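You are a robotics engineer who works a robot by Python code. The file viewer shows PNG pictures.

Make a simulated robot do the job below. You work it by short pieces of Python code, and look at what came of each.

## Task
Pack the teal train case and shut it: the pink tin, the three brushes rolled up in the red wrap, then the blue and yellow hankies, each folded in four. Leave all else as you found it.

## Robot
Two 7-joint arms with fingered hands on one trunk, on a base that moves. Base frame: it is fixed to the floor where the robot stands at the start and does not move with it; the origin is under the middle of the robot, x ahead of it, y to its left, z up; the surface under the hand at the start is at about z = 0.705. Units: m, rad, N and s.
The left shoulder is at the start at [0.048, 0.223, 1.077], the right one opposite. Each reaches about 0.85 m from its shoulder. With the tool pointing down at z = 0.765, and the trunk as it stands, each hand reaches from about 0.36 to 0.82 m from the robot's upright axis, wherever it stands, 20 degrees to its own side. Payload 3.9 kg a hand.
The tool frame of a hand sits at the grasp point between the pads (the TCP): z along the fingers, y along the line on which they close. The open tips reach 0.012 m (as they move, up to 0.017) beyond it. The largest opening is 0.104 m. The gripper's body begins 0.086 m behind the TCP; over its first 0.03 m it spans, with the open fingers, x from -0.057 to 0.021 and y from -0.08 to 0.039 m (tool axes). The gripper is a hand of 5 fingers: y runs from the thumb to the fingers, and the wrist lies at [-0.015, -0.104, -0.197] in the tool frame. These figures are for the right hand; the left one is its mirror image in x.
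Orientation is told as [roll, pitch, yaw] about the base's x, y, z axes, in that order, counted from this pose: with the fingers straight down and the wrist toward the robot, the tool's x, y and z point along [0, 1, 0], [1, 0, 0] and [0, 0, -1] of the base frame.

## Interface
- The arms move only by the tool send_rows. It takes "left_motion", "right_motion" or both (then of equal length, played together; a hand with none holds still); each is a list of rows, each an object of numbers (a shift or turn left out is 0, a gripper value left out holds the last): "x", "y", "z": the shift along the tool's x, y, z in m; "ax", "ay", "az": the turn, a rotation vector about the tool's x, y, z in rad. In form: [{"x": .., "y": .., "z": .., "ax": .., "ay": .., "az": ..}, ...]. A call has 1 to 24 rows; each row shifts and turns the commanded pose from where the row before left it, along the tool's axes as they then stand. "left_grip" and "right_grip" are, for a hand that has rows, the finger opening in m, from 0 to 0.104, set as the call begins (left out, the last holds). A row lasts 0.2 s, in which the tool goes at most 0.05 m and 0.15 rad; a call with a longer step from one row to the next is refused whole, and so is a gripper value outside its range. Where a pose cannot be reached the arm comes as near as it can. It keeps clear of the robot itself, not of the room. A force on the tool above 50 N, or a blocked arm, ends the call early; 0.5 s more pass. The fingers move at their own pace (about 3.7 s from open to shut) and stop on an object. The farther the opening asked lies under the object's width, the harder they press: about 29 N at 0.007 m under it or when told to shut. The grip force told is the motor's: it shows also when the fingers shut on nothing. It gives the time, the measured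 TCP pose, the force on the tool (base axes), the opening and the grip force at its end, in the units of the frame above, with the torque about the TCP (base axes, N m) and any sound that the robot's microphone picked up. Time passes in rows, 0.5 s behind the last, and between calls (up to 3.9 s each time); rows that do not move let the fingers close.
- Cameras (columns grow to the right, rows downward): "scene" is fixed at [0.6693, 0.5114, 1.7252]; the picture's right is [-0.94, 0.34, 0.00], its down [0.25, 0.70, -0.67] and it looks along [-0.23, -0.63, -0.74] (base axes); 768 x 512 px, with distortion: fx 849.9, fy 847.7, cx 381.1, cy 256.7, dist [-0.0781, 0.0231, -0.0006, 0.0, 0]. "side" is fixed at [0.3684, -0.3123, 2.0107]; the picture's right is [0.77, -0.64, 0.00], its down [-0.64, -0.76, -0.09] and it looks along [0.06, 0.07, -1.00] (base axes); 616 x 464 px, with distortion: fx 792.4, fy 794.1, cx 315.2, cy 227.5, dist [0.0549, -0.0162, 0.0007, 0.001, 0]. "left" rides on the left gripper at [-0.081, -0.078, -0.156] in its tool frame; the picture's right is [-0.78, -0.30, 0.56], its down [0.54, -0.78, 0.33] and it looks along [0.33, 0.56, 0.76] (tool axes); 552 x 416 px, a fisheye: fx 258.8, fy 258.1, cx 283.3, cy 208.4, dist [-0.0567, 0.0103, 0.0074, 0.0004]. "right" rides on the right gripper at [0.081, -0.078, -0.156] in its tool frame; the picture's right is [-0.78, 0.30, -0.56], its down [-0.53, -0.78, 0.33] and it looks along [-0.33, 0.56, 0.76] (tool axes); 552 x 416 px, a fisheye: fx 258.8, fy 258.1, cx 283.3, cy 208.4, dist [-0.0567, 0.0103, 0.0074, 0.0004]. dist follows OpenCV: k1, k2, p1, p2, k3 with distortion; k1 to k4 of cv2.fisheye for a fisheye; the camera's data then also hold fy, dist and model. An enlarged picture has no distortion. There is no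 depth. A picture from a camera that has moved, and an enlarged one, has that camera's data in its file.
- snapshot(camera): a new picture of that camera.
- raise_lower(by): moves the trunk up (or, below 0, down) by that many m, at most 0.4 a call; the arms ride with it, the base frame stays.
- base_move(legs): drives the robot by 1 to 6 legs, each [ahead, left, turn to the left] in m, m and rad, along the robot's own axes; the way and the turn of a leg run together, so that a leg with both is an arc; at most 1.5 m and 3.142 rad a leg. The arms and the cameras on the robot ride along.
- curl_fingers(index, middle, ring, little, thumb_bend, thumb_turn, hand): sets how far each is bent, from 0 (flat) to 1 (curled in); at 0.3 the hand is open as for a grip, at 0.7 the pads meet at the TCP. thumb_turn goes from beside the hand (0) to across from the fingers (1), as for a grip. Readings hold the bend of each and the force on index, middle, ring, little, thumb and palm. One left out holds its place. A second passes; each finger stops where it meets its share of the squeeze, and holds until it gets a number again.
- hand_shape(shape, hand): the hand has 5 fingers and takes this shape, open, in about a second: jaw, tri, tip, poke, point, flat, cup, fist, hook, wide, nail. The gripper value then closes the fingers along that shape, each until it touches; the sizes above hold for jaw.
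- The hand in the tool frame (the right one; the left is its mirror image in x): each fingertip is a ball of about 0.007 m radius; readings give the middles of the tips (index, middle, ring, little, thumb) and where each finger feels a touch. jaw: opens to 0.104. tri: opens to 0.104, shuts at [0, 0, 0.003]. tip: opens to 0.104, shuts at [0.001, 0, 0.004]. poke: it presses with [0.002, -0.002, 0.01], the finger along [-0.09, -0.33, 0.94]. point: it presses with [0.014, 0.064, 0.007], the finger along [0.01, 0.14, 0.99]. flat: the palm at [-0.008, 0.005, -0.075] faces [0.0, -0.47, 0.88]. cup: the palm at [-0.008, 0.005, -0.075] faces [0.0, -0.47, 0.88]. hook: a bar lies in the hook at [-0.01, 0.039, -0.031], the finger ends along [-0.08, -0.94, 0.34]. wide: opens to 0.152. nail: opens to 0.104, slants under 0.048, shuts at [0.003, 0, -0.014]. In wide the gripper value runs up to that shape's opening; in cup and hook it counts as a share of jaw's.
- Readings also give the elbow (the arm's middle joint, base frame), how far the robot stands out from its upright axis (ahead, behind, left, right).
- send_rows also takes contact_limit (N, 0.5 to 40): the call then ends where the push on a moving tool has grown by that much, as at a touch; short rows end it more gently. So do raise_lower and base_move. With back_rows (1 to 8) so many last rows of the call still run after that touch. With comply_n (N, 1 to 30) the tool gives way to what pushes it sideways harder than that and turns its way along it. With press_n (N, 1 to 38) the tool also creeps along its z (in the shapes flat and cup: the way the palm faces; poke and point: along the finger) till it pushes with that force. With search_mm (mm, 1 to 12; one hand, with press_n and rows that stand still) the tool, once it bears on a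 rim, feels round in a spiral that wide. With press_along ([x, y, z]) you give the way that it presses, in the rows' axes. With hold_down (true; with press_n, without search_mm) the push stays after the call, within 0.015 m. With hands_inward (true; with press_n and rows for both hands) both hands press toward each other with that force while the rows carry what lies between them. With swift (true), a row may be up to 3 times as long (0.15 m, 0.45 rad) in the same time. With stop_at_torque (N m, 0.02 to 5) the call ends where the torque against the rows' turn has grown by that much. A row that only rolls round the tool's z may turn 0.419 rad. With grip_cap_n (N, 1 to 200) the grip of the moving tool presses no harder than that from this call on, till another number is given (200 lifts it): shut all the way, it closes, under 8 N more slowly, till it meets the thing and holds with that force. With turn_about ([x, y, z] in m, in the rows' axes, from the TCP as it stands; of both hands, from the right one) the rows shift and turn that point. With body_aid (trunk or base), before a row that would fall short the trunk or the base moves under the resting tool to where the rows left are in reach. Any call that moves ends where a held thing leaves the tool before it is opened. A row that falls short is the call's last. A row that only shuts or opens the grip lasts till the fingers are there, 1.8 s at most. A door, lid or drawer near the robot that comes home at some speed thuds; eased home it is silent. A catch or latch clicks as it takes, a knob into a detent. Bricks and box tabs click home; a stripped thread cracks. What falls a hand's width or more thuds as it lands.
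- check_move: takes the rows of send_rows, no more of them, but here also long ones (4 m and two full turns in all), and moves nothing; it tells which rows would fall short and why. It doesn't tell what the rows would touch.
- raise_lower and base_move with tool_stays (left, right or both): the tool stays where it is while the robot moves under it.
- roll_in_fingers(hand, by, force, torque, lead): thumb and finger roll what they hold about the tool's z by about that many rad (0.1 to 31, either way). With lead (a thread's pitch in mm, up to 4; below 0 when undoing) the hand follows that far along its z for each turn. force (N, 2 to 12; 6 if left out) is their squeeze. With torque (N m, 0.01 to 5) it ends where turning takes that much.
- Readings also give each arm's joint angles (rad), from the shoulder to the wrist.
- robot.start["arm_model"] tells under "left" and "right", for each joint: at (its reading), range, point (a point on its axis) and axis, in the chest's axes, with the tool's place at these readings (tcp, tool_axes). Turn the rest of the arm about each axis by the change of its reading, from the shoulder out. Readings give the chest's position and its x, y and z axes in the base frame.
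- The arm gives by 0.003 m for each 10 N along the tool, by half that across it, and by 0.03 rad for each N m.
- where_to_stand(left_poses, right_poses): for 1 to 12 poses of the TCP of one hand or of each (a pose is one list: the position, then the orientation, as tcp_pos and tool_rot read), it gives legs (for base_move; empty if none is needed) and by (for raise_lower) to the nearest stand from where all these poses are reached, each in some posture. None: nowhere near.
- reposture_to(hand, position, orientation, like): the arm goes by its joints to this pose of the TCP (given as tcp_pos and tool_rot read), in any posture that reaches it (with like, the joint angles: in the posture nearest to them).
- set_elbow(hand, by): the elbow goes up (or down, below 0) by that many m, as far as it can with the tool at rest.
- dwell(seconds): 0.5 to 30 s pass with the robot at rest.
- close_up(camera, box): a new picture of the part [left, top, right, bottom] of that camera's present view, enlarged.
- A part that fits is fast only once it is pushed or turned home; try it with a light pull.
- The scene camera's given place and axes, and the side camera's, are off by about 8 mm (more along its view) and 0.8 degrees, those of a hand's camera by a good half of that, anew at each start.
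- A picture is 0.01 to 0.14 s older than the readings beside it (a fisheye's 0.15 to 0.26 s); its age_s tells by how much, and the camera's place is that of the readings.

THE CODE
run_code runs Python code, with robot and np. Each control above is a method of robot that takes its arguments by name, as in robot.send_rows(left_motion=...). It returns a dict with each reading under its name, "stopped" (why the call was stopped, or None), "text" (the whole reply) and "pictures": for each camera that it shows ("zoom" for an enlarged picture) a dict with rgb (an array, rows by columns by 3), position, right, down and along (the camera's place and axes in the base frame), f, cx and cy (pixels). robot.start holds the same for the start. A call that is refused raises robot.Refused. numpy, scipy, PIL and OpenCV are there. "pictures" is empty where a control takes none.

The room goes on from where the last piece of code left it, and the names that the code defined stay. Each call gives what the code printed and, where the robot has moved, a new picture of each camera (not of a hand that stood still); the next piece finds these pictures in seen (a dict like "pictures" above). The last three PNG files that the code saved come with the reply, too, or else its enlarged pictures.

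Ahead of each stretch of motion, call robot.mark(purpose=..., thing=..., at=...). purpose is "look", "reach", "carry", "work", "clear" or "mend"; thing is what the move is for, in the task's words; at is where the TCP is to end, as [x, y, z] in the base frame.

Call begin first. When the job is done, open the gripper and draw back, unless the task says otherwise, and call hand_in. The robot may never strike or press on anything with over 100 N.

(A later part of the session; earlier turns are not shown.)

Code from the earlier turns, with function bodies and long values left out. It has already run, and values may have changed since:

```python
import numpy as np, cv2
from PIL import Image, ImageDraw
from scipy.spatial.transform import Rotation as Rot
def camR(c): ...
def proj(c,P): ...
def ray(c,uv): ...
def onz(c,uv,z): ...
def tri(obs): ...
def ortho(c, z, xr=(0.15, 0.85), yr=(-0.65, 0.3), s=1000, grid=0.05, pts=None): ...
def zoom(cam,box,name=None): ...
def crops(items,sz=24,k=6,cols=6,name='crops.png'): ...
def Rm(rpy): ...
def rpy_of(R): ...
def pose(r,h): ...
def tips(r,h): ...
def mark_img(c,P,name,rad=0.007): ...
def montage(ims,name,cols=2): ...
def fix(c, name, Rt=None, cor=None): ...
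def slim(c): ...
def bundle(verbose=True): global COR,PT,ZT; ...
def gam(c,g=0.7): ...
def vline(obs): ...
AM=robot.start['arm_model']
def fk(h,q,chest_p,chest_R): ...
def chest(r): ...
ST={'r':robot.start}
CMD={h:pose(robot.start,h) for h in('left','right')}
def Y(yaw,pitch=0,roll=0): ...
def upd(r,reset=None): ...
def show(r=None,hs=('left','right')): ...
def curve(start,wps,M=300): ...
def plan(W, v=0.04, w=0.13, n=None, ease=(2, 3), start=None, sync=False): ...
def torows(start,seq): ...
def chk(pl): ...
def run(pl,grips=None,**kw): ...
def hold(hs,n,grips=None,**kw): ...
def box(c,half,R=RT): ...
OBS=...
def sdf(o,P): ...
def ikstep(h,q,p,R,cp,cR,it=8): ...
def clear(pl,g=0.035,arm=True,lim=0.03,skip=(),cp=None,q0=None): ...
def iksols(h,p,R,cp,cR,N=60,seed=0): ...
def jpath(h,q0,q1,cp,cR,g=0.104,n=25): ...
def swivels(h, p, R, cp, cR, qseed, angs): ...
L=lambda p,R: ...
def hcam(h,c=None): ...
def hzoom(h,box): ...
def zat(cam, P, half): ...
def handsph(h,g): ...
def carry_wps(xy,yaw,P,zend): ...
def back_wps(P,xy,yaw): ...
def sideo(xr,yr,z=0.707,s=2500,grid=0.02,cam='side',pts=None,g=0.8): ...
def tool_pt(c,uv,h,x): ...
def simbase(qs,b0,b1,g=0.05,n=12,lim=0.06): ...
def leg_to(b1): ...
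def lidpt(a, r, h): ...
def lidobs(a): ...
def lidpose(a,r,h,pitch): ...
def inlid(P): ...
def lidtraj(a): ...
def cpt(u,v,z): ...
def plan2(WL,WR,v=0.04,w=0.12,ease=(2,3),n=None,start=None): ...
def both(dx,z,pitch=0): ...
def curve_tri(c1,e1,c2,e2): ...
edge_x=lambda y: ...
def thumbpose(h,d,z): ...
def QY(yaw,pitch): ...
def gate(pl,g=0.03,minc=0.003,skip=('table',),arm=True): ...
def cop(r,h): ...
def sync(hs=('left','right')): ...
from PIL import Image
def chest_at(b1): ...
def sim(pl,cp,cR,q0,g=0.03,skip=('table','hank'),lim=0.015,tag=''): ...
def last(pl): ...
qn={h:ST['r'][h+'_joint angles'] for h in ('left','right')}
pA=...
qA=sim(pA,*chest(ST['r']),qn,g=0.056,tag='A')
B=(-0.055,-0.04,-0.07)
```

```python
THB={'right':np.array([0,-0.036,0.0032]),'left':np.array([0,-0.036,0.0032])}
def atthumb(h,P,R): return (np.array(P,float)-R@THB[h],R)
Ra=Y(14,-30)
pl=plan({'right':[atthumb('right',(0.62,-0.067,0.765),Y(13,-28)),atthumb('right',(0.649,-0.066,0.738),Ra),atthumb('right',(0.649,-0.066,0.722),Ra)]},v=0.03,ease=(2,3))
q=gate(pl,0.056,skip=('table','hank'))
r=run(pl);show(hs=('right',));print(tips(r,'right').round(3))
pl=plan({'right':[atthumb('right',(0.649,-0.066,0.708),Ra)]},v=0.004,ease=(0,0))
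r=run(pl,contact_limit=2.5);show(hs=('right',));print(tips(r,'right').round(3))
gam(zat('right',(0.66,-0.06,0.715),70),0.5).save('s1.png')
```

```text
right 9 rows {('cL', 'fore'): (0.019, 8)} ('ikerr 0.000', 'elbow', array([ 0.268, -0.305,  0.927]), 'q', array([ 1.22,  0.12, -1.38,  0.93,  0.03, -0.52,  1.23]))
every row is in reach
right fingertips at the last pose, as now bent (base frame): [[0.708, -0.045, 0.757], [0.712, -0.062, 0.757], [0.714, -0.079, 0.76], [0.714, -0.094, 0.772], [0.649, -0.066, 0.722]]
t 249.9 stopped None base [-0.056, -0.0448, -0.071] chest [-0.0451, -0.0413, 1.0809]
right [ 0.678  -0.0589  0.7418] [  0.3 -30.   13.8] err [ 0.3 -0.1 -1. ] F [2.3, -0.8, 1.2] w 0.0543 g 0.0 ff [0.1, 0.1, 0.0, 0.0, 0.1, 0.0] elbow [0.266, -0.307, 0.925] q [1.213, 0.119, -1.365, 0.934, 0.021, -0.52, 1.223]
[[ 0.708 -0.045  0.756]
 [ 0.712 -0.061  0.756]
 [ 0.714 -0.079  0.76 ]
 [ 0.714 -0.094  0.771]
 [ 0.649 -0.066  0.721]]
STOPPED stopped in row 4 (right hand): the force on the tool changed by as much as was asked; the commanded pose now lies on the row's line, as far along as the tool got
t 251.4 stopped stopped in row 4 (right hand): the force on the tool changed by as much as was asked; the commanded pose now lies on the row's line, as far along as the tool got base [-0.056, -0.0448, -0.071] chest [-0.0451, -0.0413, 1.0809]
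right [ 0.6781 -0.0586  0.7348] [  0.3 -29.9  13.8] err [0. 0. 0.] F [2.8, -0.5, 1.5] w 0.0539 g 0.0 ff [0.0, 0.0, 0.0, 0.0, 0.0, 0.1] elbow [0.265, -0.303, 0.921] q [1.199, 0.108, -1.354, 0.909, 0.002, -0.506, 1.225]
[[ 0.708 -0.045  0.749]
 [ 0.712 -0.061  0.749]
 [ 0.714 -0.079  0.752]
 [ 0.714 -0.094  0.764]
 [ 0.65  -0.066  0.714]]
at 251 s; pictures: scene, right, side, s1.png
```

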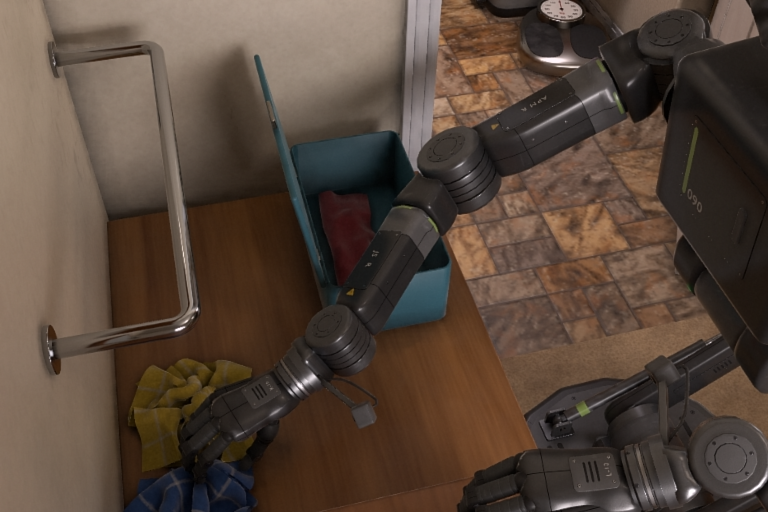

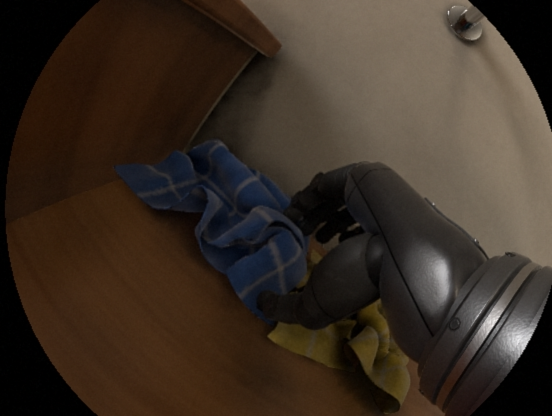

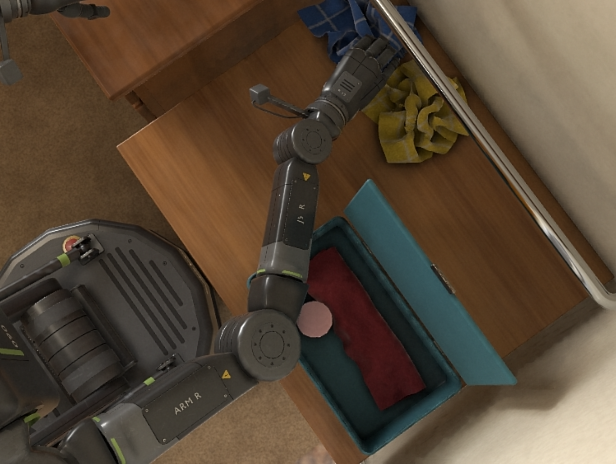

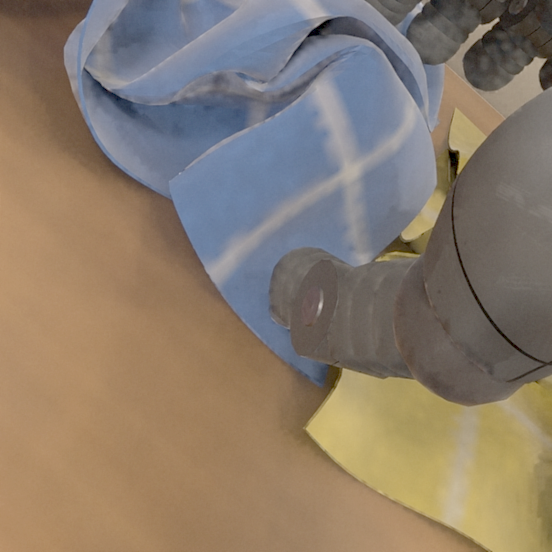

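```python
def downin(R): return [float(a) for a in R.T@np.array([0,0,-1.0])]
robot.mark(purpose='work',thing='blue hanky',at=[0.53,-0.05,0.73])
zt=0.7135
pl=plan({'right':[atthumb('right',(0.59,-0.056,zt),Y(14,-28)),atthumb('right',(0.50,-0.058,zt),Y(14,-22))]},v=0.015,ease=(3,2))
pl['right']=[CMD['right']]*2+pl['right'];print(len(pl['right']))
clear(pl,0.056,skip=('table','hank'),lim=0.02)
r=run(pl,press_n=4,press_along=downin(Y(14,-26)));show(hs=('right',));print(tips(r,'right').round(3))
sideo((0.46,0.82),(-0.2,0.12),0.712,s=2800,g=0.6).save('s1.png')
gam(zat('right',(0.62,-0.03,0.715),90),0.5).save('s2.png')
```

```text
14
right 14 rows {('cL', 'fore'): (0.004, 9), ('cF', 'fore'): (0.007, 11)} ('ikerr 0.000', 'elbow', array([ 0.229, -0.374,  0.896]), 'q', array([ 1.08,  0.34, -1.39,  1.6 ,  0.05, -0.99,  1.22]))
t 254.7 stopped None base [-0.056, -0.0448, -0.071] chest [-0.0457, -0.0416, 1.0809]
right [ 0.5309 -0.0497  0.732 ] [ -0.1 -21.9  14.3] err [0. 0. 0.] F [2.2, -0.2, 2.8] w 0.0601 g 0.1 ff [0.0, 0.0, 0.1, 0.0, 0.1, 0.0] elbow [0.224, -0.374, 0.887] q [1.047, 0.332, -1.339, 1.604, 0.051, -0.998, 1.161]
[[ 0.563 -0.036  0.742]
 [ 0.567 -0.051  0.741]
 [ 0.569 -0.069  0.745]
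 [ 0.57  -0.084  0.757]
 [ 0.498 -0.058  0.715]]
at 255 s; pictures: scene, right, side, s1.png, s2.png
```

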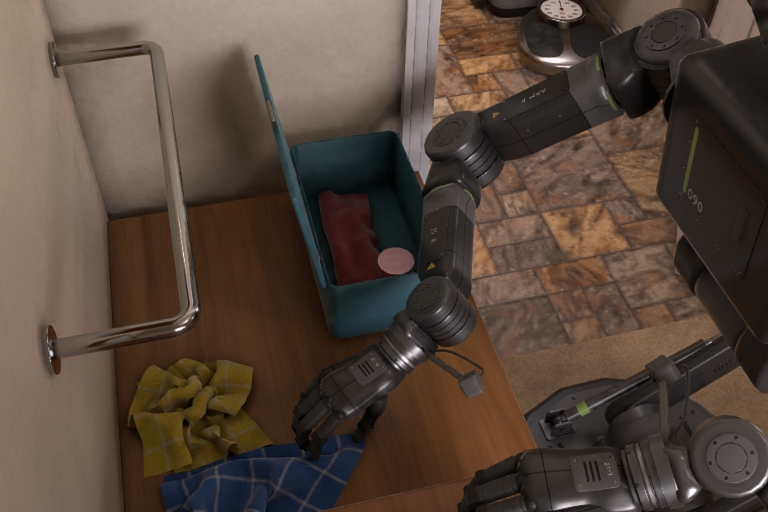

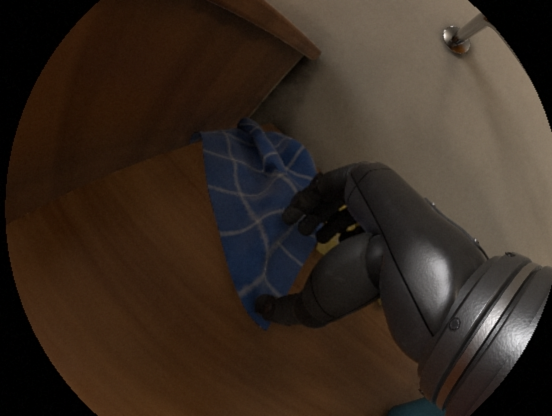

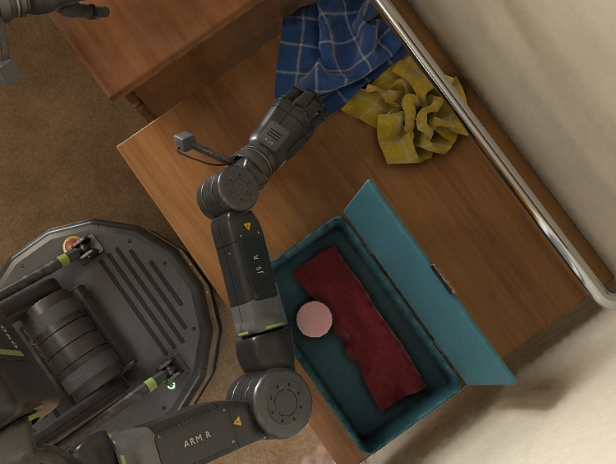

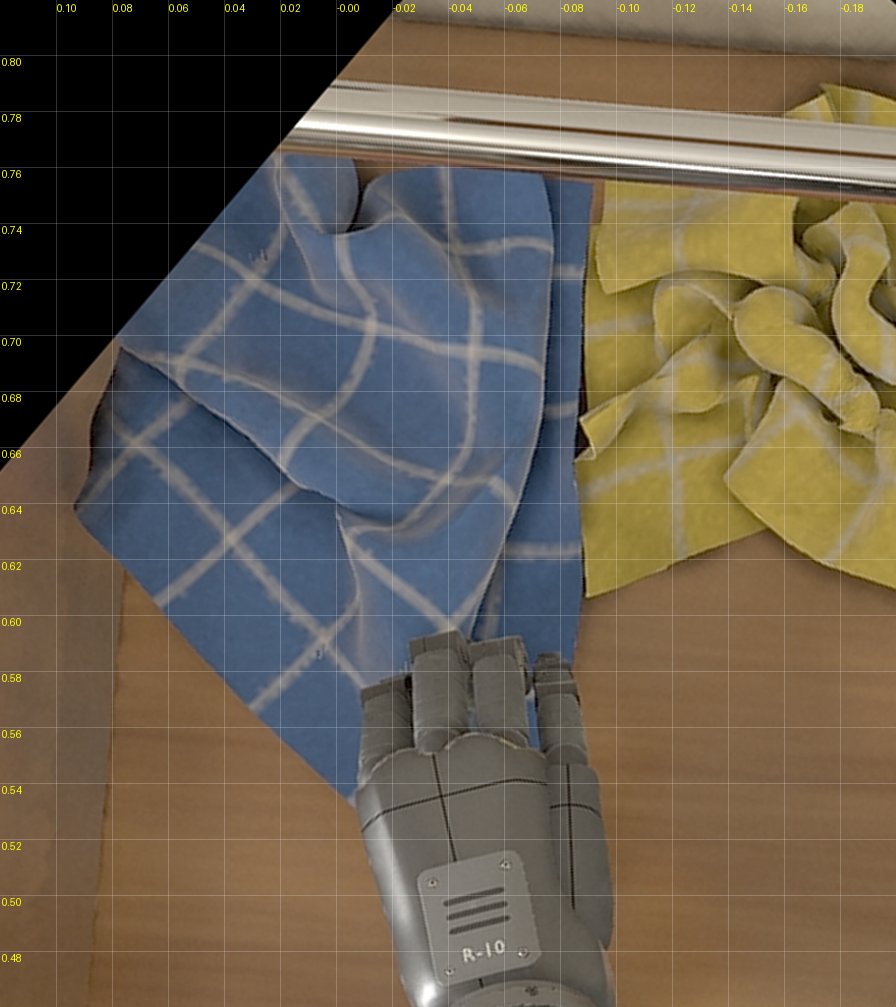

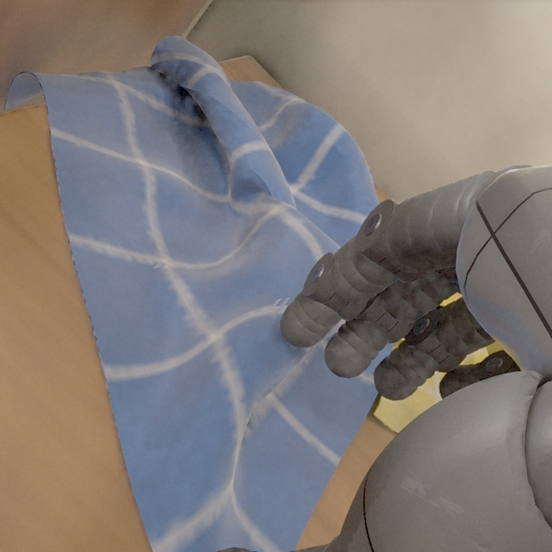

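```python
THB['right']=np.array(ST['r']['right_fingertips'][4]);print(THB)
zt=0.7145
pl=plan({'right':[atthumb('right',(0.47,-0.072,zt),Y(15,-14)),atthumb('right',(0.40,-0.112,zt),Y(18,-12)),atthumb('right',(0.325,-0.143,zt),Y(22,-12))]},v=0.015,w=0.06,ease=(2,2))
q=sim(pl,*chest(ST['r']),{'right':ST['r']['right_joint angles']},g=0.056,lim=0.03);print(chk(pl)['text'][:80])
```

```text
{'right': array([-0.0001, -0.0382,  0.0034]), 'left': array([ 0.    , -0.036 ,  0.0032])}
 r 15 {'cF': (0.008, 'fore', 0), 'cL': (0.008, 'fore', 0), 'frame': (0.023, 'elbow', 14), 'rwall': (0.029, 'elbow', 14)} ik 0.000 marg (0.3, 4) dq 0.07 elb [ 0.15 -0.49  0.9 ] q [ 0.93  0.75 -1.4   2.21  0.16 -1.13  1.12]
every row is in reach
right fingertips at the last pose, as now bent (base frame): [[0.389, -0.111, 0.728], [0.396, -0.126, 0.728], [0.401, -0.142, 0.732], [0.406, -0.157, 0.744], [0.325, -0.143, 0.713]]
every row is in reach
right fingertips at the last pose, as now bent (base frame
at 255 s; pictures: scene, side
```

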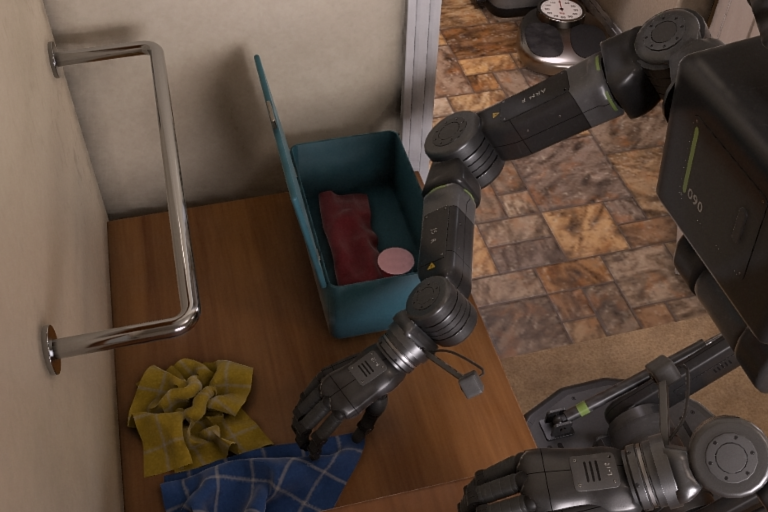

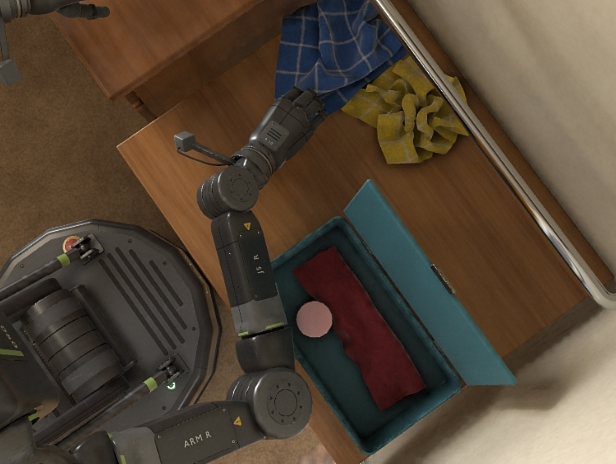

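```python
pl=plan({'right':[atthumb('right',(0.465,-0.06,zt),Y(15,-14)),atthumb('right',(0.385,-0.088,zt),Y(18,-12)),atthumb('right',(0.325,-0.143,zt),Y(22,-12))]},v=0.015,w=0.06,ease=(2,2))
q=gate(pl,0.056,skip=('table','hank'))
r=run(pl,press_n=3.5,press_along=downin(Y(18,-14)));show(hs=('right',));print(tips(r,'right').round(3))
sideo((0.28,0.72),(-0.22,0.12),0.712,s=2400,g=0.6).save('s1.png')
gam(zat('left',(0.52,-0.03,0.715),90),0.5).save('s2.png')
```

```text
right 16 rows {('cF', 'fore'): (0.008, 0), ('cL', 'fore'): (0.008, 0), ('cF', 'flange'): (0.011, 15), ('cL', 'flange'): (0.011, 15), ('cF', 'palm'): (0.014, 15), ('cL', 'palm'): (0.012, 15), ('frame', 'elbow'): (0.023, 15)} ('ikerr 0.000', 'elbow', array([ 0.146, -0.487,  0.904]), 'q', array([ 0.93,  0.76, -1.41,  2.21,  0.16, -1.13,  1.12]))
every row is in reach
right fingertips at the last pose, as now bent (base frame): [[0.389, -0.111, 0.728], [0.396, -0.126, 0.728], [0.401, -0.142, 0.732], [0.406, -0.157, 0.744], [0.325, -0.143, 0.713]]
t 258.4 stopped None base [-0.056, -0.0448, -0.071] chest [-0.0466, -0.0421, 1.081]
right [ 0.3579 -0.1288  0.7251] [ -0.1 -12.1  21.7] err [0. 0. 0.] F [0.8, 0.4, 3.1] w 0.0564 g 0.0 ff [0.0, 0.1, 0.1, 0.0, 0.0, 0.1] elbow [0.141, -0.486, 0.892] q [0.885, 0.738, -1.356, 2.217, 0.147, -1.155, 1.086]
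[[ 0.389 -0.11   0.729]
 [ 0.395 -0.125  0.728]
 [ 0.4   -0.143  0.733]
 [ 0.405 -0.156  0.745]
 [ 0.326 -0.142  0.715]]
at 258 s; pictures: scene, right, side, s1.png, s2.png
```

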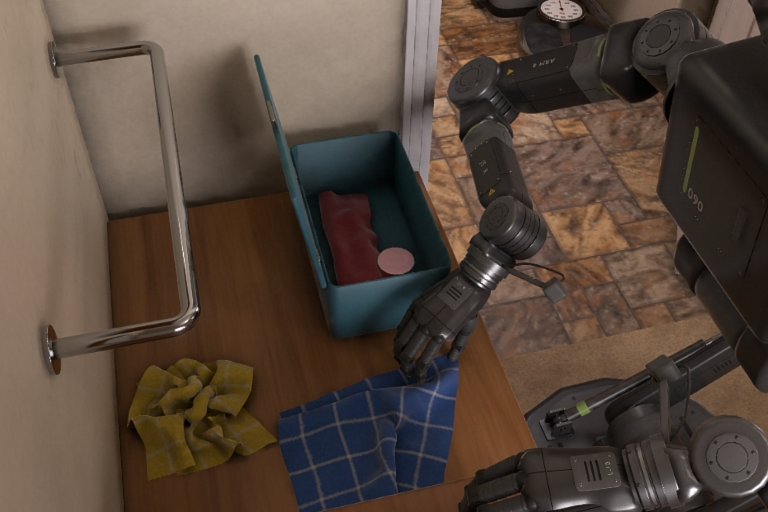

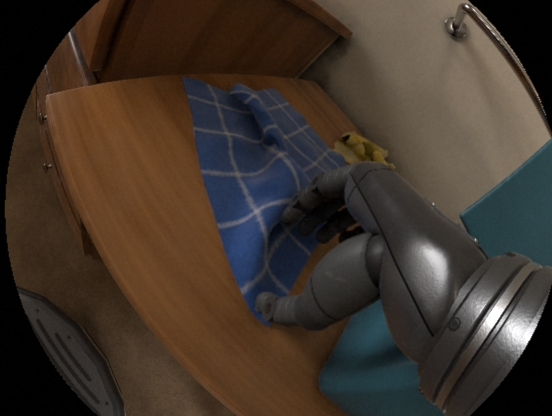

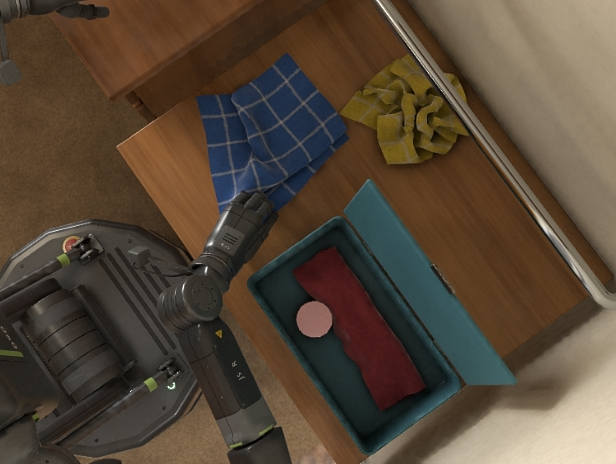

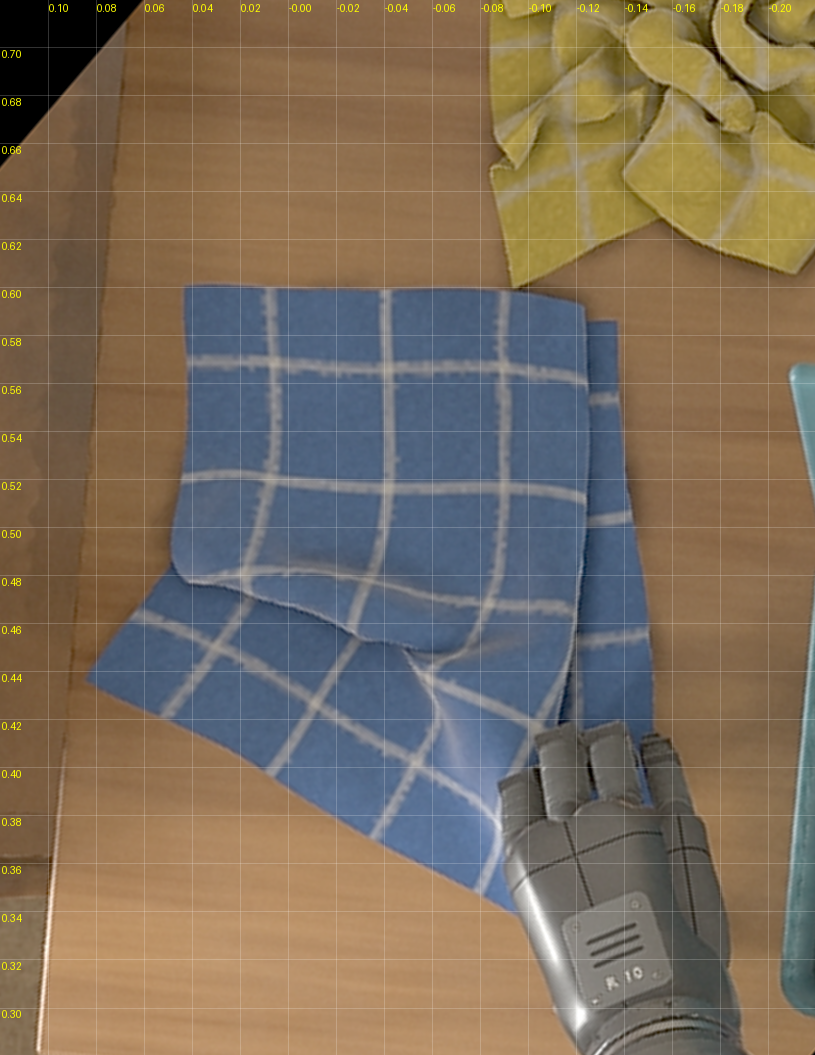

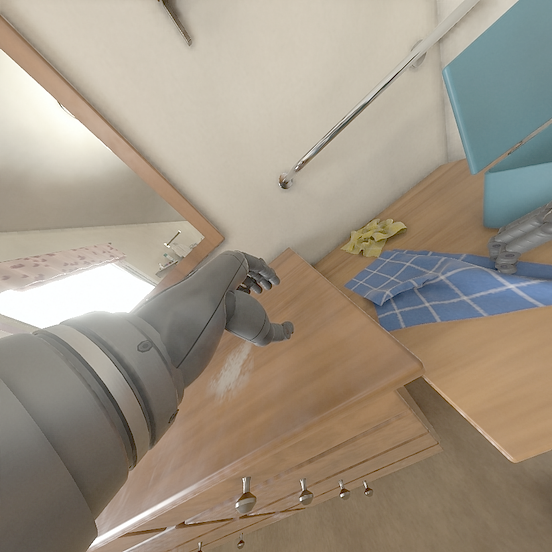

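```python
sync()
def qnow(): return {h:ST['r'][h+'_joint angles'] for h in ('left','right')}
def simnow(pl,**kw): return sim(pl,*chest(ST['r']),kw.pop('q0',None) or qnow(),**kw)
GL=np.array([0.570,-0.002,0]);GR=np.array([0.4295,0.0305,0]);RLp=Y(-76);RRp=Y(62)
pR,RR=CMD['right']
pa=plan2([((0.48,0.13,0.935),Y(-35,-20)),((0.545,0.03,0.88),Y(-62,-6)),((0.568,-0.002,0.79),Y(-75,0)),(GL+[0,0,0.745],RLp)],
         [(pR+[0.002,0.004,0.03],Y(24,-10)),((0.375,-0.075,0.78),Y(40,-4)),((0.418,0.015,0.775),Y(58,0)),(GR+[0,0,0.745],RRp)],v=0.035,w=0.13)
q=simnow(pa,g=0.056,lim=0.02,tag='to pinch');st=last(pa)
pb=plan2([(GL+[0,0,0.716],RLp)],[(GR+[0,0,0.716],RRp)],start=st);q=simnow(pb,q0=q,g=0.056,lim=0.02,tag='down');st=last(pb)
pc=plan2([((0.566,0.0,0.77),Y(-80)),((0.560,0.015,0.87),Y(-88)),((0.562,0.052,0.945),Y(-92))],[((0.385,0.03,0.77),Y(70)),((0.35,0.04,0.87),Y(80)),((0.345,0.072,0.945),Y(82))],start=st);q=simnow(pc,q0=q,g=0.0,lim=0.02,tag='lift');st=last(pc)
pd_=plan2([((0.556,-0.02,0.87),Y(-92)),((0.548,-0.10,0.785),Y(-92)),((0.544,-0.15,0.735),Y(-92))],[((0.339,0.0,0.87),Y(80)),((0.331,-0.08,0.785),Y(75,5)),((0.327,-0.13,0.735),Y(70,8))],start=st);q=simnow(pd_,q0=q,g=0.03,lim=0.02,tag='lay');st=last(pd_)
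print(chk(pa)['text'][:50])
```

```text
to pinch l 14 {'chest': (0.0, 'flange', 13)} ik 0.000 marg (0.14, 4) dq 0.22 elb [0.3  0.26 0.95] q [ 1.25  0.36 -1.09  0.99  1.51 -1.12 -0.83]
to pinch r 14 {'cF': (0.014, 'flange', 0), 'cL': (0.013, 'palm', 0)} ik 0.000 marg (0.27, 4) dq 0.14 elb [ 0.27 -0.34  0.95] q [ 1.28  0.24 -1.44  1.54  1.07 -0.94  0.15]
to pinch arm-arm 0.035 13
down l 3 {'chest': (-0.009, 'flange', 2), 'carc': (0.014, 'wrist', 2)} ik 0.000 marg (0.74, 2) dq 0.03 elb [0.3  0.25 0.94] q [ 1.22  0.33 -1.09  0.94  1.51 -1.08 -0.89]
down r 3 {} ik 0.000 marg (0.63, 2) dq 0.02 elb [ 0.26 -0.34  0.93] q [ 1.24  0.23 -1.46  1.5   1.04 -0.89  0.13]
down arm-arm 0.035 0
lift l 9 {'chest': (-0.009, 'flange', 0), 'carc': (0.019, 'flange', 0)} ik 0.000 marg (0.42, 6) dq 0.08 elb [0.32 0.28 1.05] q [ 1.58  0.42 -0.99  0.96  1.72 -1.59 -1.  ]
lift r 9 {} ik 0.000 marg (0.56, 2) dq 0.09 elb [ 0.3  -0.32  1.05] q [ 1.61  0.16 -1.26  1.73  1.49 -1.23  0.05]
lift arm-arm 0.039 0
lay l 10 {} ik 0.000 marg (0.33, 2) dq 0.10 elb [0.31 0.12 0.97] q [ 1.34 -0.07 -1.12  0.56  1.56 -1.16 -1.11]
lay r 10 {'frame': (0.02, 'elbow', 9)} ik 0.000 marg (0.48, 4) dq 0.09 elb [ 0.19 -0.48  0.96] q [ 1.23  0.73 -1.46  2.03  1.17 -1.03 -0.  ]
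lay arm-arm 0.092 9
every row is in reach
left fingertips at the last pose, as now bent (base frame): [[0.573, -0.037, 0.741], [0.59, -0.035, 0.741], [0.605, -0.031, 0.745], [0.62, -0.029, 0.757], [0.561, 0.033, 0.742]]
right fingertips at the last pose, as now bent (base frame): [[0.442, 0.064, 0.74], [0.457, 0.056, 0.74], [0.472, 0.048, 0.744], [0.486, 0.043, 0.756], [0.414, -0.002, 0.741]]
every row is in reach
left fingertips at the last
at 258 s; pictures: scene, side
```

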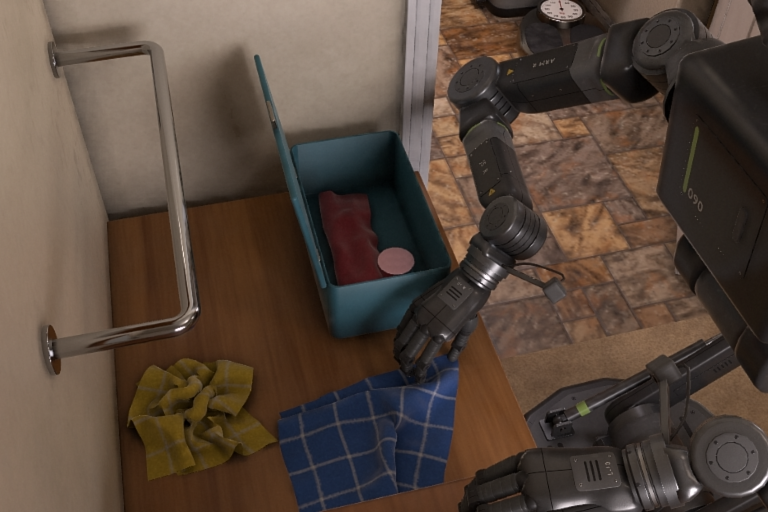

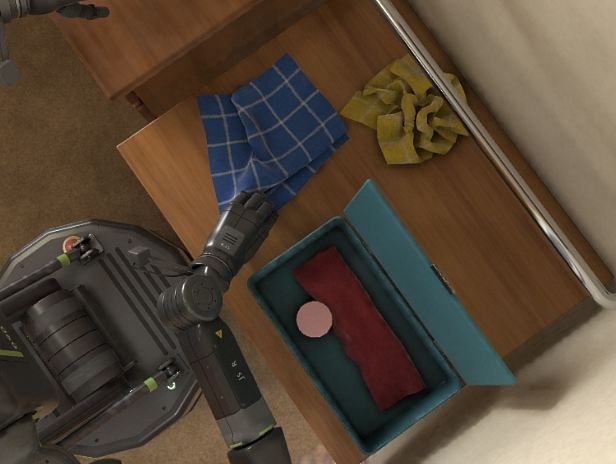

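```python
GL=np.array([0.564,-0.012,0]);RLp=Y(-70)
pa=plan2([((0.48,0.125,0.935),Y(-33,-20)),((0.54,0.02,0.88),Y(-58,-6)),((0.562,-0.012,0.79),Y(-69,0)),(GL+[0,0,0.738],RLp)],
         [(pR+[0.002,0.004,0.03],Y(24,-10)),((0.375,-0.075,0.78),Y(40,-4)),((0.418,0.015,0.775),Y(58,0)),(GR+[0,0,0.738],RRp)],v=0.035,w=0.13)
q=simnow(pa,g=0.056,lim=0.02,tag='to pinch');st=last(pa)
pb=plan2([(GL+[0,0,0.717],RLp)],[(GR+[0,0,0.717],RRp)],start=st);q=simnow(pb,q0=q,g=0.056,lim=0.02,tag='down')
q=gate(pa,0.056,skip=('table','hank'))
robot.mark(purpose='reach',thing='blue hanky',at=[0.564,-0.012,0.717])
r=run(pa,{'left':0.056,'right':0.056});show()
for h in ('left','right'): print(tips(r,h).round(3))
gam(zat('left',(0.564,-0.012,0.71),100),0.5).save('s1.png');gam(zat('right',(0.43,0.03,0.71),100),0.5).save('s2.png')
```

```text
to pinch l 13 {'chest': (0.006, 'flange', 12)} ik 0.000 marg (0.15, 4) dq 0.21 elb [0.29 0.26 0.94] q [ 1.22  0.38 -1.1   1.09  1.42 -1.05 -0.65]
to pinch r 13 {'cF': (0.015, 'flange', 0), 'cL': (0.013, 'palm', 0)} ik 0.000 marg (0.27, 4) dq 0.15 elb [ 0.27 -0.34  0.94] q [ 1.27  0.24 -1.44  1.53  1.06 -0.93  0.15]
to pinch arm-arm 0.017 12
down l 2 {'chest': (-0.007, 'wrist', 1), 'carc': (0.018, 'wrist', 1)} ik 0.000 marg (0.76, 2) dq 0.02 elb [0.29 0.26 0.93] q [ 1.19  0.36 -1.1   1.05  1.42 -1.02 -0.69]
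down r 2 {} ik 0.000 marg (0.63, 2) dq 0.02 elb [ 0.26 -0.34  0.93] q [ 1.24  0.23 -1.46  1.5   1.04 -0.89  0.13]
down arm-arm 0.017 0
left 13 rows {('chest', 'flange'): (0.006, 12), ('chest', 'wrist'): (0.014, 12)} ('ikerr 0.000', 'elbow', array([0.293, 0.264, 0.939]), 'q', array([ 1.22,  0.38, -1.1 ,  1.09,  1.42, -1.05, -0.65]))
right 13 rows {('cF', 'flange'): (0.015, 0), ('cF', 'palm'): (0.015, 0), ('cL', 'flange'): (0.015, 0), ('cL', 'palm'): (0.013, 0), ('frame', 'elbow'): (0.022, 3)} ('ikerr 0.000', 'elbow', array([ 0.267, -0.344,  0.944]), 'q', array([ 1.27,  0.24, -1.44,  1.53,  1.06, -0.93,  0.15]))
arm-arm 0.017 12
every row is in reach
left fingertips at the last pose, as now bent (base frame): [[0.57, -0.047, 0.734], [0.587, -0.043, 0.734], [0.602, -0.037, 0.738], [0.617, -0.034, 0.75], [0.552, 0.021, 0.735]]
right fingertips at the last pose, as now bent (base frame): [[0.442, 0.064, 0.733], [0.457, 0.056, 0.733], [0.472, 0.048, 0.737], [0.486, 0.043, 0.749], [0.414, -0.002, 0.733]]
t 261.7 stopped None base [-0.056, -0.0448, -0.071] chest [-0.0442, -0.0427, 1.081]
left [ 0.5643 -0.0126  0.7375] [  0.    0.3 -69.9] err [ 0.3 -0.6 -0.5] F [-0.2, 0.2, 0.2] w 0.0558 g 0.1 ff [0.0, 0.1, 0.0, 0.1, 0.0, 0.0] elbow [0.293, 0.264, 0.939] q [1.22, 0.384, -1.096, 1.103, 1.412, -1.059, -0.641]
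right [0.4303 0.0298 0.7362] [-0.2 -0.3 62.1] err [ 0.8 -0.7 -1.8] F [0.0, 0.1, 0.1] w 0.0567 g 0.0 ff [0.1, 0.0, 0.0, 0.1, 0.1, 0.1] elbow [0.265, -0.346, 0.939] q [1.258, 0.237, -1.429, 1.543, 1.04, -0.939, 0.148]
[[ 0.57  -0.047  0.733]
 [ 0.587 -0.043  0.734]
 [ 0.602 -0.037  0.737]
 [ 0.616 -0.034  0.749]
 [ 0.553  0.021  0.735]]
[[ 0.442  0.064  0.733]
 [ 0.456  0.056  0.732]
 [ 0.472  0.048  0.737]
 [ 0.485  0.042  0.749]
 [ 0.414 -0.002  0.733]]
at 262 s; pictures: scene, right, left, side, s1.png, s2.png
```

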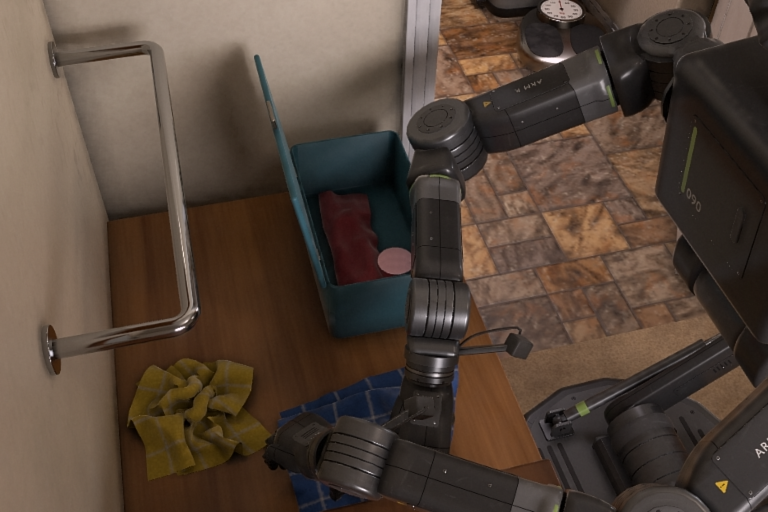

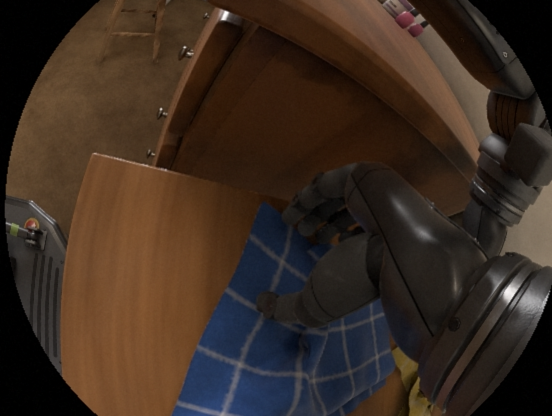

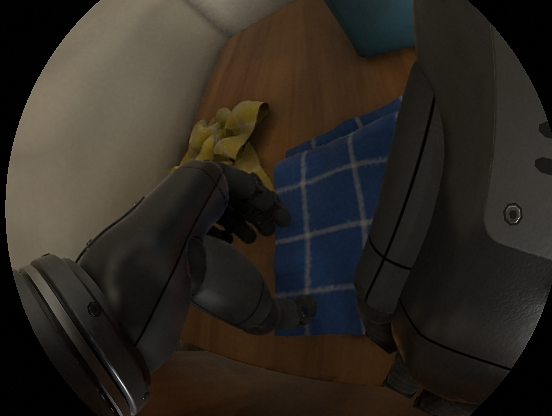

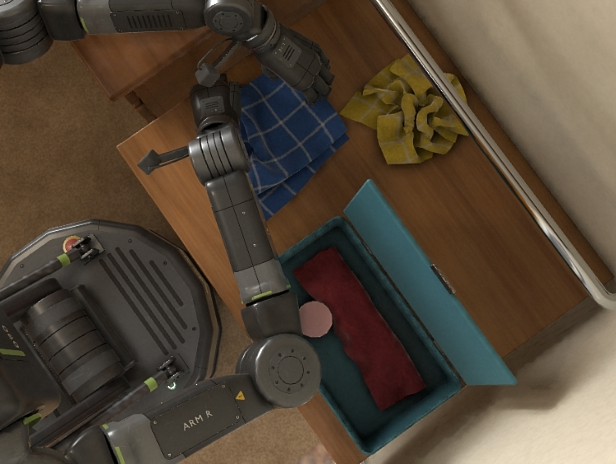

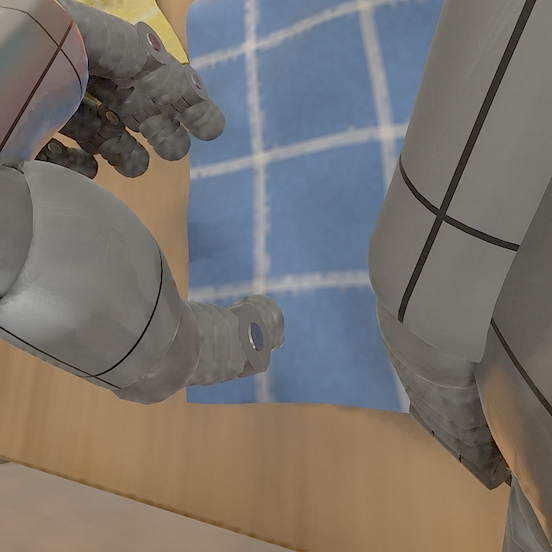

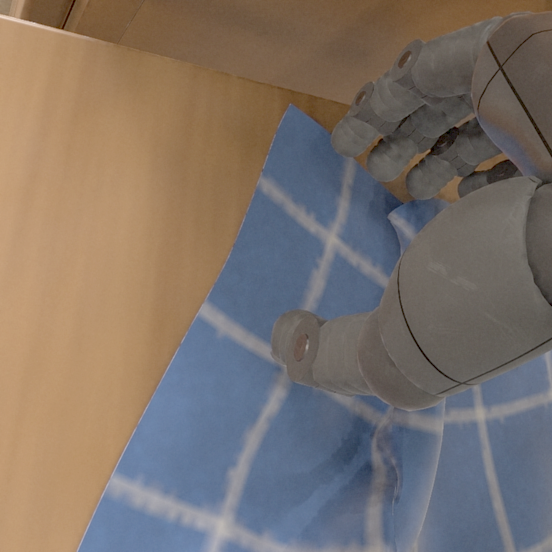

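```python
r=ST['r'];J,_,_=fk('left',r['left_joint angles'],*chest(r));print(J.round(3))
cr=hcam('right')
z=hzoom('right',[420,60,552,240])
pts=[J[5]]+[(x,0.114-(x-0.331)*0.092,0.861) for x in (0.46,0.5,0.54,0.58,0.62)]
im=gam(z,0.4);d=ImageDraw.Draw(im)
for P in pts:
    u_,v_=proj(z,P)[0];d.ellipse([u_-3,v_-3,u_+3,v_+3],outline=(0,255,0))
im.resize((im.size[0]*2,im.size[1]*2),Image.BICUBIC).save('s1.png')
gam(zat('side',J[5],45),0.6).save('s2.png')
gam(zat('scene',J[5],70),0.6).save('s3.png')
```

```text
[[0.005 0.11  1.076]
 [0.01  0.179 1.076]
 [0.093 0.21  1.033]
 [0.295 0.266 0.938]
 [0.382 0.219 0.931]
 [0.543 0.092 0.936]
 [0.554 0.061 0.892]]
at 262 s; pictures: s1.png, s2.png, s3.png
```

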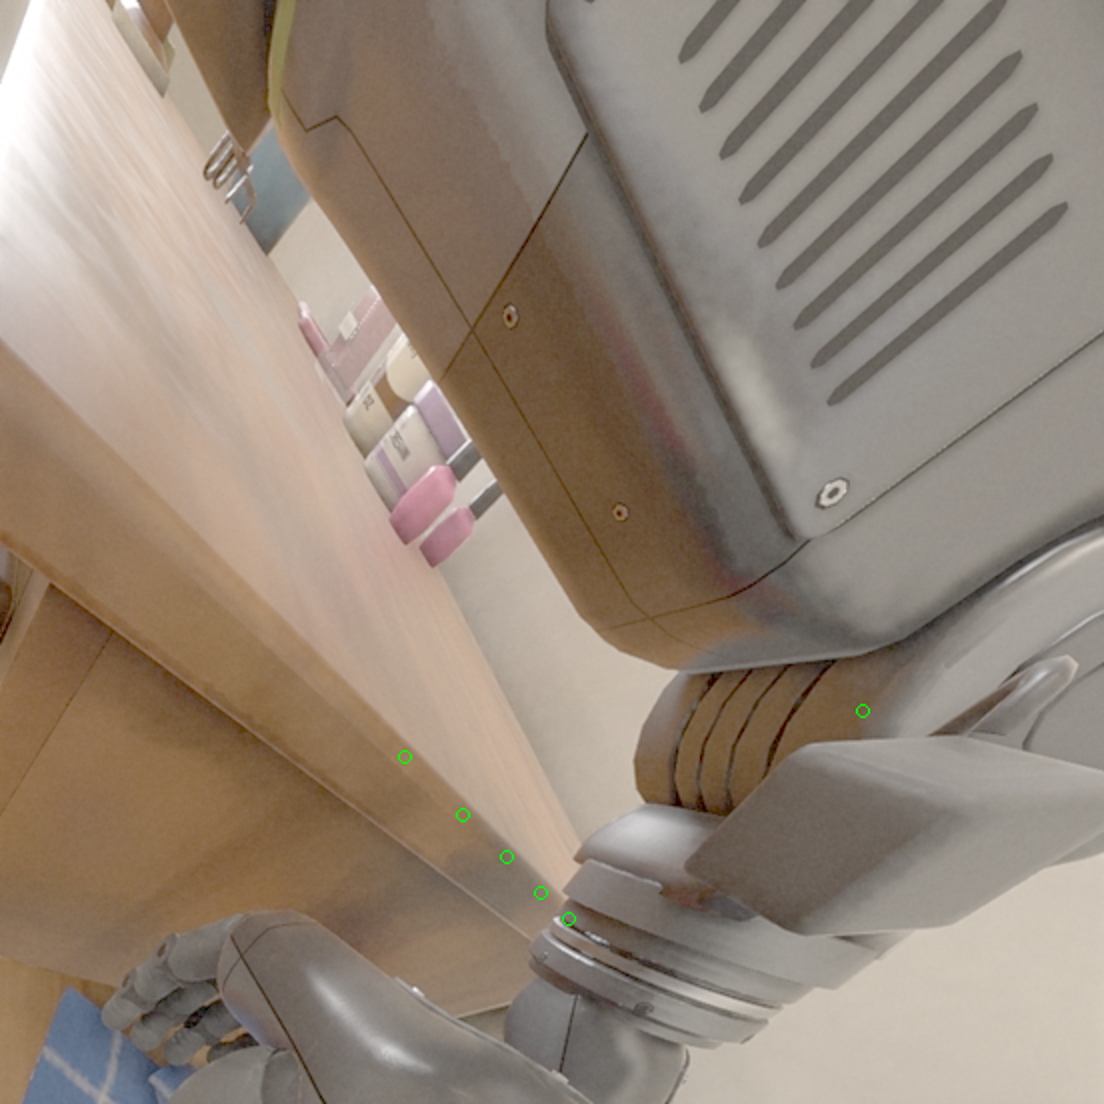

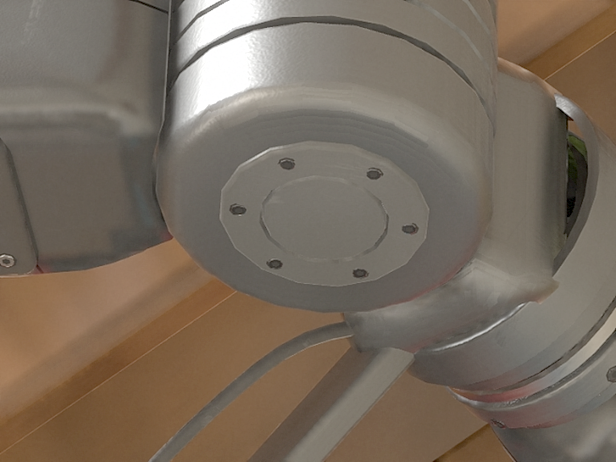

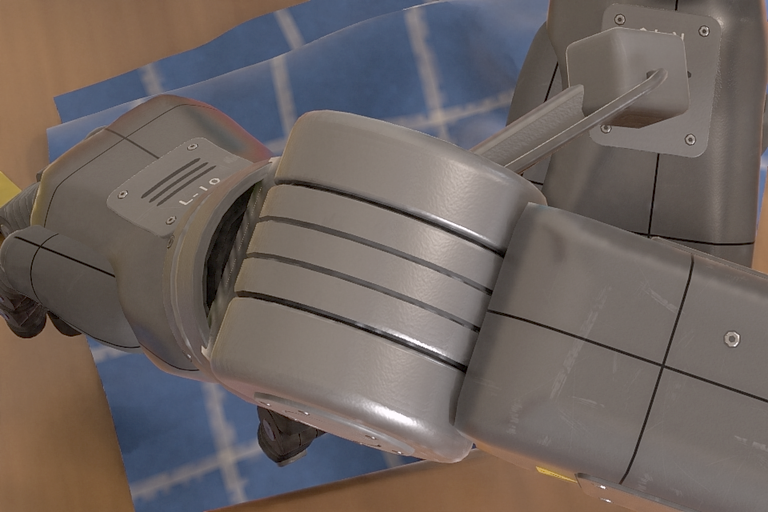

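```python
def axes_fk(h,q,cp,cR):
    m=AM[h];T=np.eye(3);out=[]
    for i in range(7):
        a=np.array(m['axis'][i],float);a/=np.linalg.norm(a);out.append(cR@T@a);T=T@Rot.from_rotvec(a*(q[i]-m['at'][i])).as_matrix()
    return np.array(out)
def drum(c,a,rad,hl,n=24):
    b=np.cross(a,[0.3,0.5,0.8]);b/=np.linalg.norm(b);e=np.cross(a,b);t=np.linspace(0,2*np.pi,n,endpoint=False)
    return np.concatenate([c+s*hl*a+rad*(np.outer(np.cos(t),b)+np.outer(np.sin(t),e)) for s in(-1,0,1)])
def armpts(h,q,cp,cR):
    J,p,R=fk(h,q,cp,cR);A=axes_fk(h,q,cp,cR)
    W=drum(J[5],A[5],0.036,0.041);f=(J[3]-J[5])/np.linalg.norm(J[3]-J[5]);e=np.cross(A[4],A[5])
    F=np.array([J[5]+(J[4]-J[5])*t+0.033*(s1*A[5]+s2*e) for t in np.linspace(0.2,1,6) for s1 in(-1,1) for s2 in(-1,1)])
    G=np.r_[drum(J[6],A[6],0.031,0.008),drum(J[6]+0.022*(J[6]-J[5])/np.linalg.norm(J[6]-J[5]),A[6],0.028,0.008)]
    return {'drum':W,'fore':F,'flange':G,'elbow':drum(J[3],A[3],0.047,0.05)}
cp_,cR_=chest(ST['r']);q0=ST['r']['left_joint angles']
P=armpts('left',q0,cp_,cR_)
z=zat('scene',J[5],140);im=gam(z,0.6);d=ImageDraw.Draw(im)
for k_,Q in P.items():
    for u_,v_ in proj(z,Q): d.ellipse([u_-2,v_-2,u_+2,v_+2],outline=(0,255,0))
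im.save('s1.png')
for yaw,gy in [(-70,-0.012),(-70,-0.02),(-55,-0.012)]:
    q1,e=ikstep('left',q0,np.array([0.564,gy,0.7155]),Y(yaw),cp_,cR_,it=20)
    print(yaw,gy,{k_:round(float(sdf(OBS['chest'],Q).min()),3) for k_,Q in armpts('left',q1,cp_,cR_).items()},fk('left',q1,cp_,cR_)[0][3].round(3))
for an,q1,e in swivels('left',np.array([0.564,-0.012,0.7155]),Y(-70),cp_,cR_,q0,[30,15,0,-15]):
    print(an,{k_:round(float(sdf(OBS['chest'],Q).min()),3) for k_,Q in armpts('left',q1,cp_,cR_).items()},fk('left',q1,cp_,cR_)[0][3].round(3),q1.round(2))
```

```text
-70 -0.012 {'drum': 0.003, 'fore': 0.009, 'flange': 0.004, 'elbow': 0.024} [0.292 0.261 0.929]
-70 -0.02 {'drum': 0.003, 'fore': 0.009, 'flange': 0.011, 'elbow': 0.022} [0.293 0.255 0.929]
-55 -0.012 {'drum': 0.01, 'fore': 0.015, 'flange': 0.009, 'elbow': 0.031} [0.285 0.277 0.926]
30 {'drum': 0.003, 'fore': 0.007, 'flange': 0.004, 'elbow': 0.024} [0.289 0.257 0.922] [ 1.16  0.35 -1.04  1.06  1.37 -1.05 -0.69]
15 {'drum': 0.003, 'fore': 0.014, 'flange': 0.004, 'elbow': 0.035} [0.301 0.27  0.955] [ 1.29  0.4  -1.32  1.06  1.59 -0.91 -0.68]
0 {'drum': 0.003, 'fore': 0.02, 'flange': 0.004, 'elbow': 0.068} [0.312 0.273 0.99 ] [ 1.43  0.42 -1.6   1.06  1.82 -0.78 -0.7 ]
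-15 {'drum': 0.002, 'fore': 0.026, 'flange': 0.004, 'elbow': 0.1} [0.322 0.266 1.025] [ 1.56  0.39 -1.89  1.06  2.11 -0.65 -0.78]
at 262 s; pictures: s1.png
```

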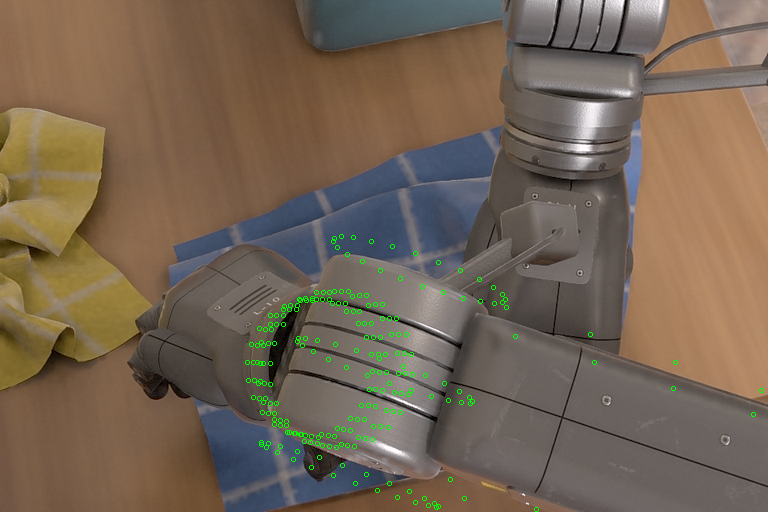

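```python
GL=np.array([0.565,-0.015,0]);RLp=Y(-67)
pb=plan2([(GL+[0,0,0.719],RLp)],[(GR+[0,0,0.720],RRp)],v=0.005,ease=(0,1))
r=run(pb,contact_limit=4);show()
assert r['stopped'] is None or pose(r,'left')[0][2]<0.7215
robot.mark(purpose='work',thing='blue hanky',at=[0.565,-0.015,0.717])
r=hold(['left','right'],5,press_n=7);show()
for h in ('left','right'): print(tips(r,h).round(3),r[h+'_wrist_torque'])
```

```text
t 263.1 stopped None base [-0.056, -0.0448, -0.071] chest [-0.0441, -0.0426, 1.081]
left [ 0.5659 -0.016   0.7181] [  0.    0.1 -67.3] err [ 0.9 -1.  -0.9] F [-0.2, 0.5, 0.0] w 0.0558 g 0.0 ff [0.0, 0.0, 0.0, 0.0, 0.0, 0.0] elbow [0.29, 0.26, 0.93] q [1.189, 0.37, -1.101, 1.086, 1.377, -1.009, -0.607]
right [0.4303 0.0298 0.718 ] [-0.2 -0.2 62. ] err [ 0.8 -0.7 -2. ] F [0.2, 0.3, 0.2] w 0.0567 g 0.0 ff [0.1, 0.1, 0.0, 0.0, 0.0, 0.0] elbow [0.262, -0.344, 0.93] q [1.229, 0.232, -1.442, 1.515, 1.021, -0.909, 0.133]
t 264.7 stopped None base [-0.056, -0.0448, -0.071] chest [-0.0458, -0.0427, 1.0811]
left [ 0.5665 -0.0166  0.7163] [  0.1  -0.2 -67.2] err [0. 0. 0.] F [-1.1, 1.3, 7.9] w 0.0563 g 0.1 ff [0.0, 0.0, 0.1, 0.1, 0.3, 0.0] elbow [0.289, 0.258, 0.929] q [1.185, 0.365, -1.098, 1.073, 1.379, -1.002, -0.62]
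right [0.4309 0.0308 0.7167] [-0.3 -0.4 62. ] err [0. 0. 0.] F [0.6, -0.6, 6.7] w 0.0556 g 0.1 ff [0.1, 0.1, 0.0, 0.0, 0.0, 0.1] elbow [0.261, -0.342, 0.929] q [1.225, 0.229, -1.442, 1.503, 1.021, -0.902, 0.127]
[[ 0.574 -0.052  0.712]
 [ 0.59  -0.045  0.714]
 [ 0.606 -0.04   0.716]
 [ 0.619 -0.035  0.728]
 [ 0.553  0.016  0.713]] [-0.07, -0.03, 0.0]
[[ 0.442  0.065  0.713]
 [ 0.457  0.057  0.713]
 [ 0.473  0.048  0.717]
 [ 0.486  0.043  0.729]
 [ 0.414 -0.001  0.715]] [-0.13, 0.03, 0.01]
at 265 s; pictures: scene, right, left, side
```

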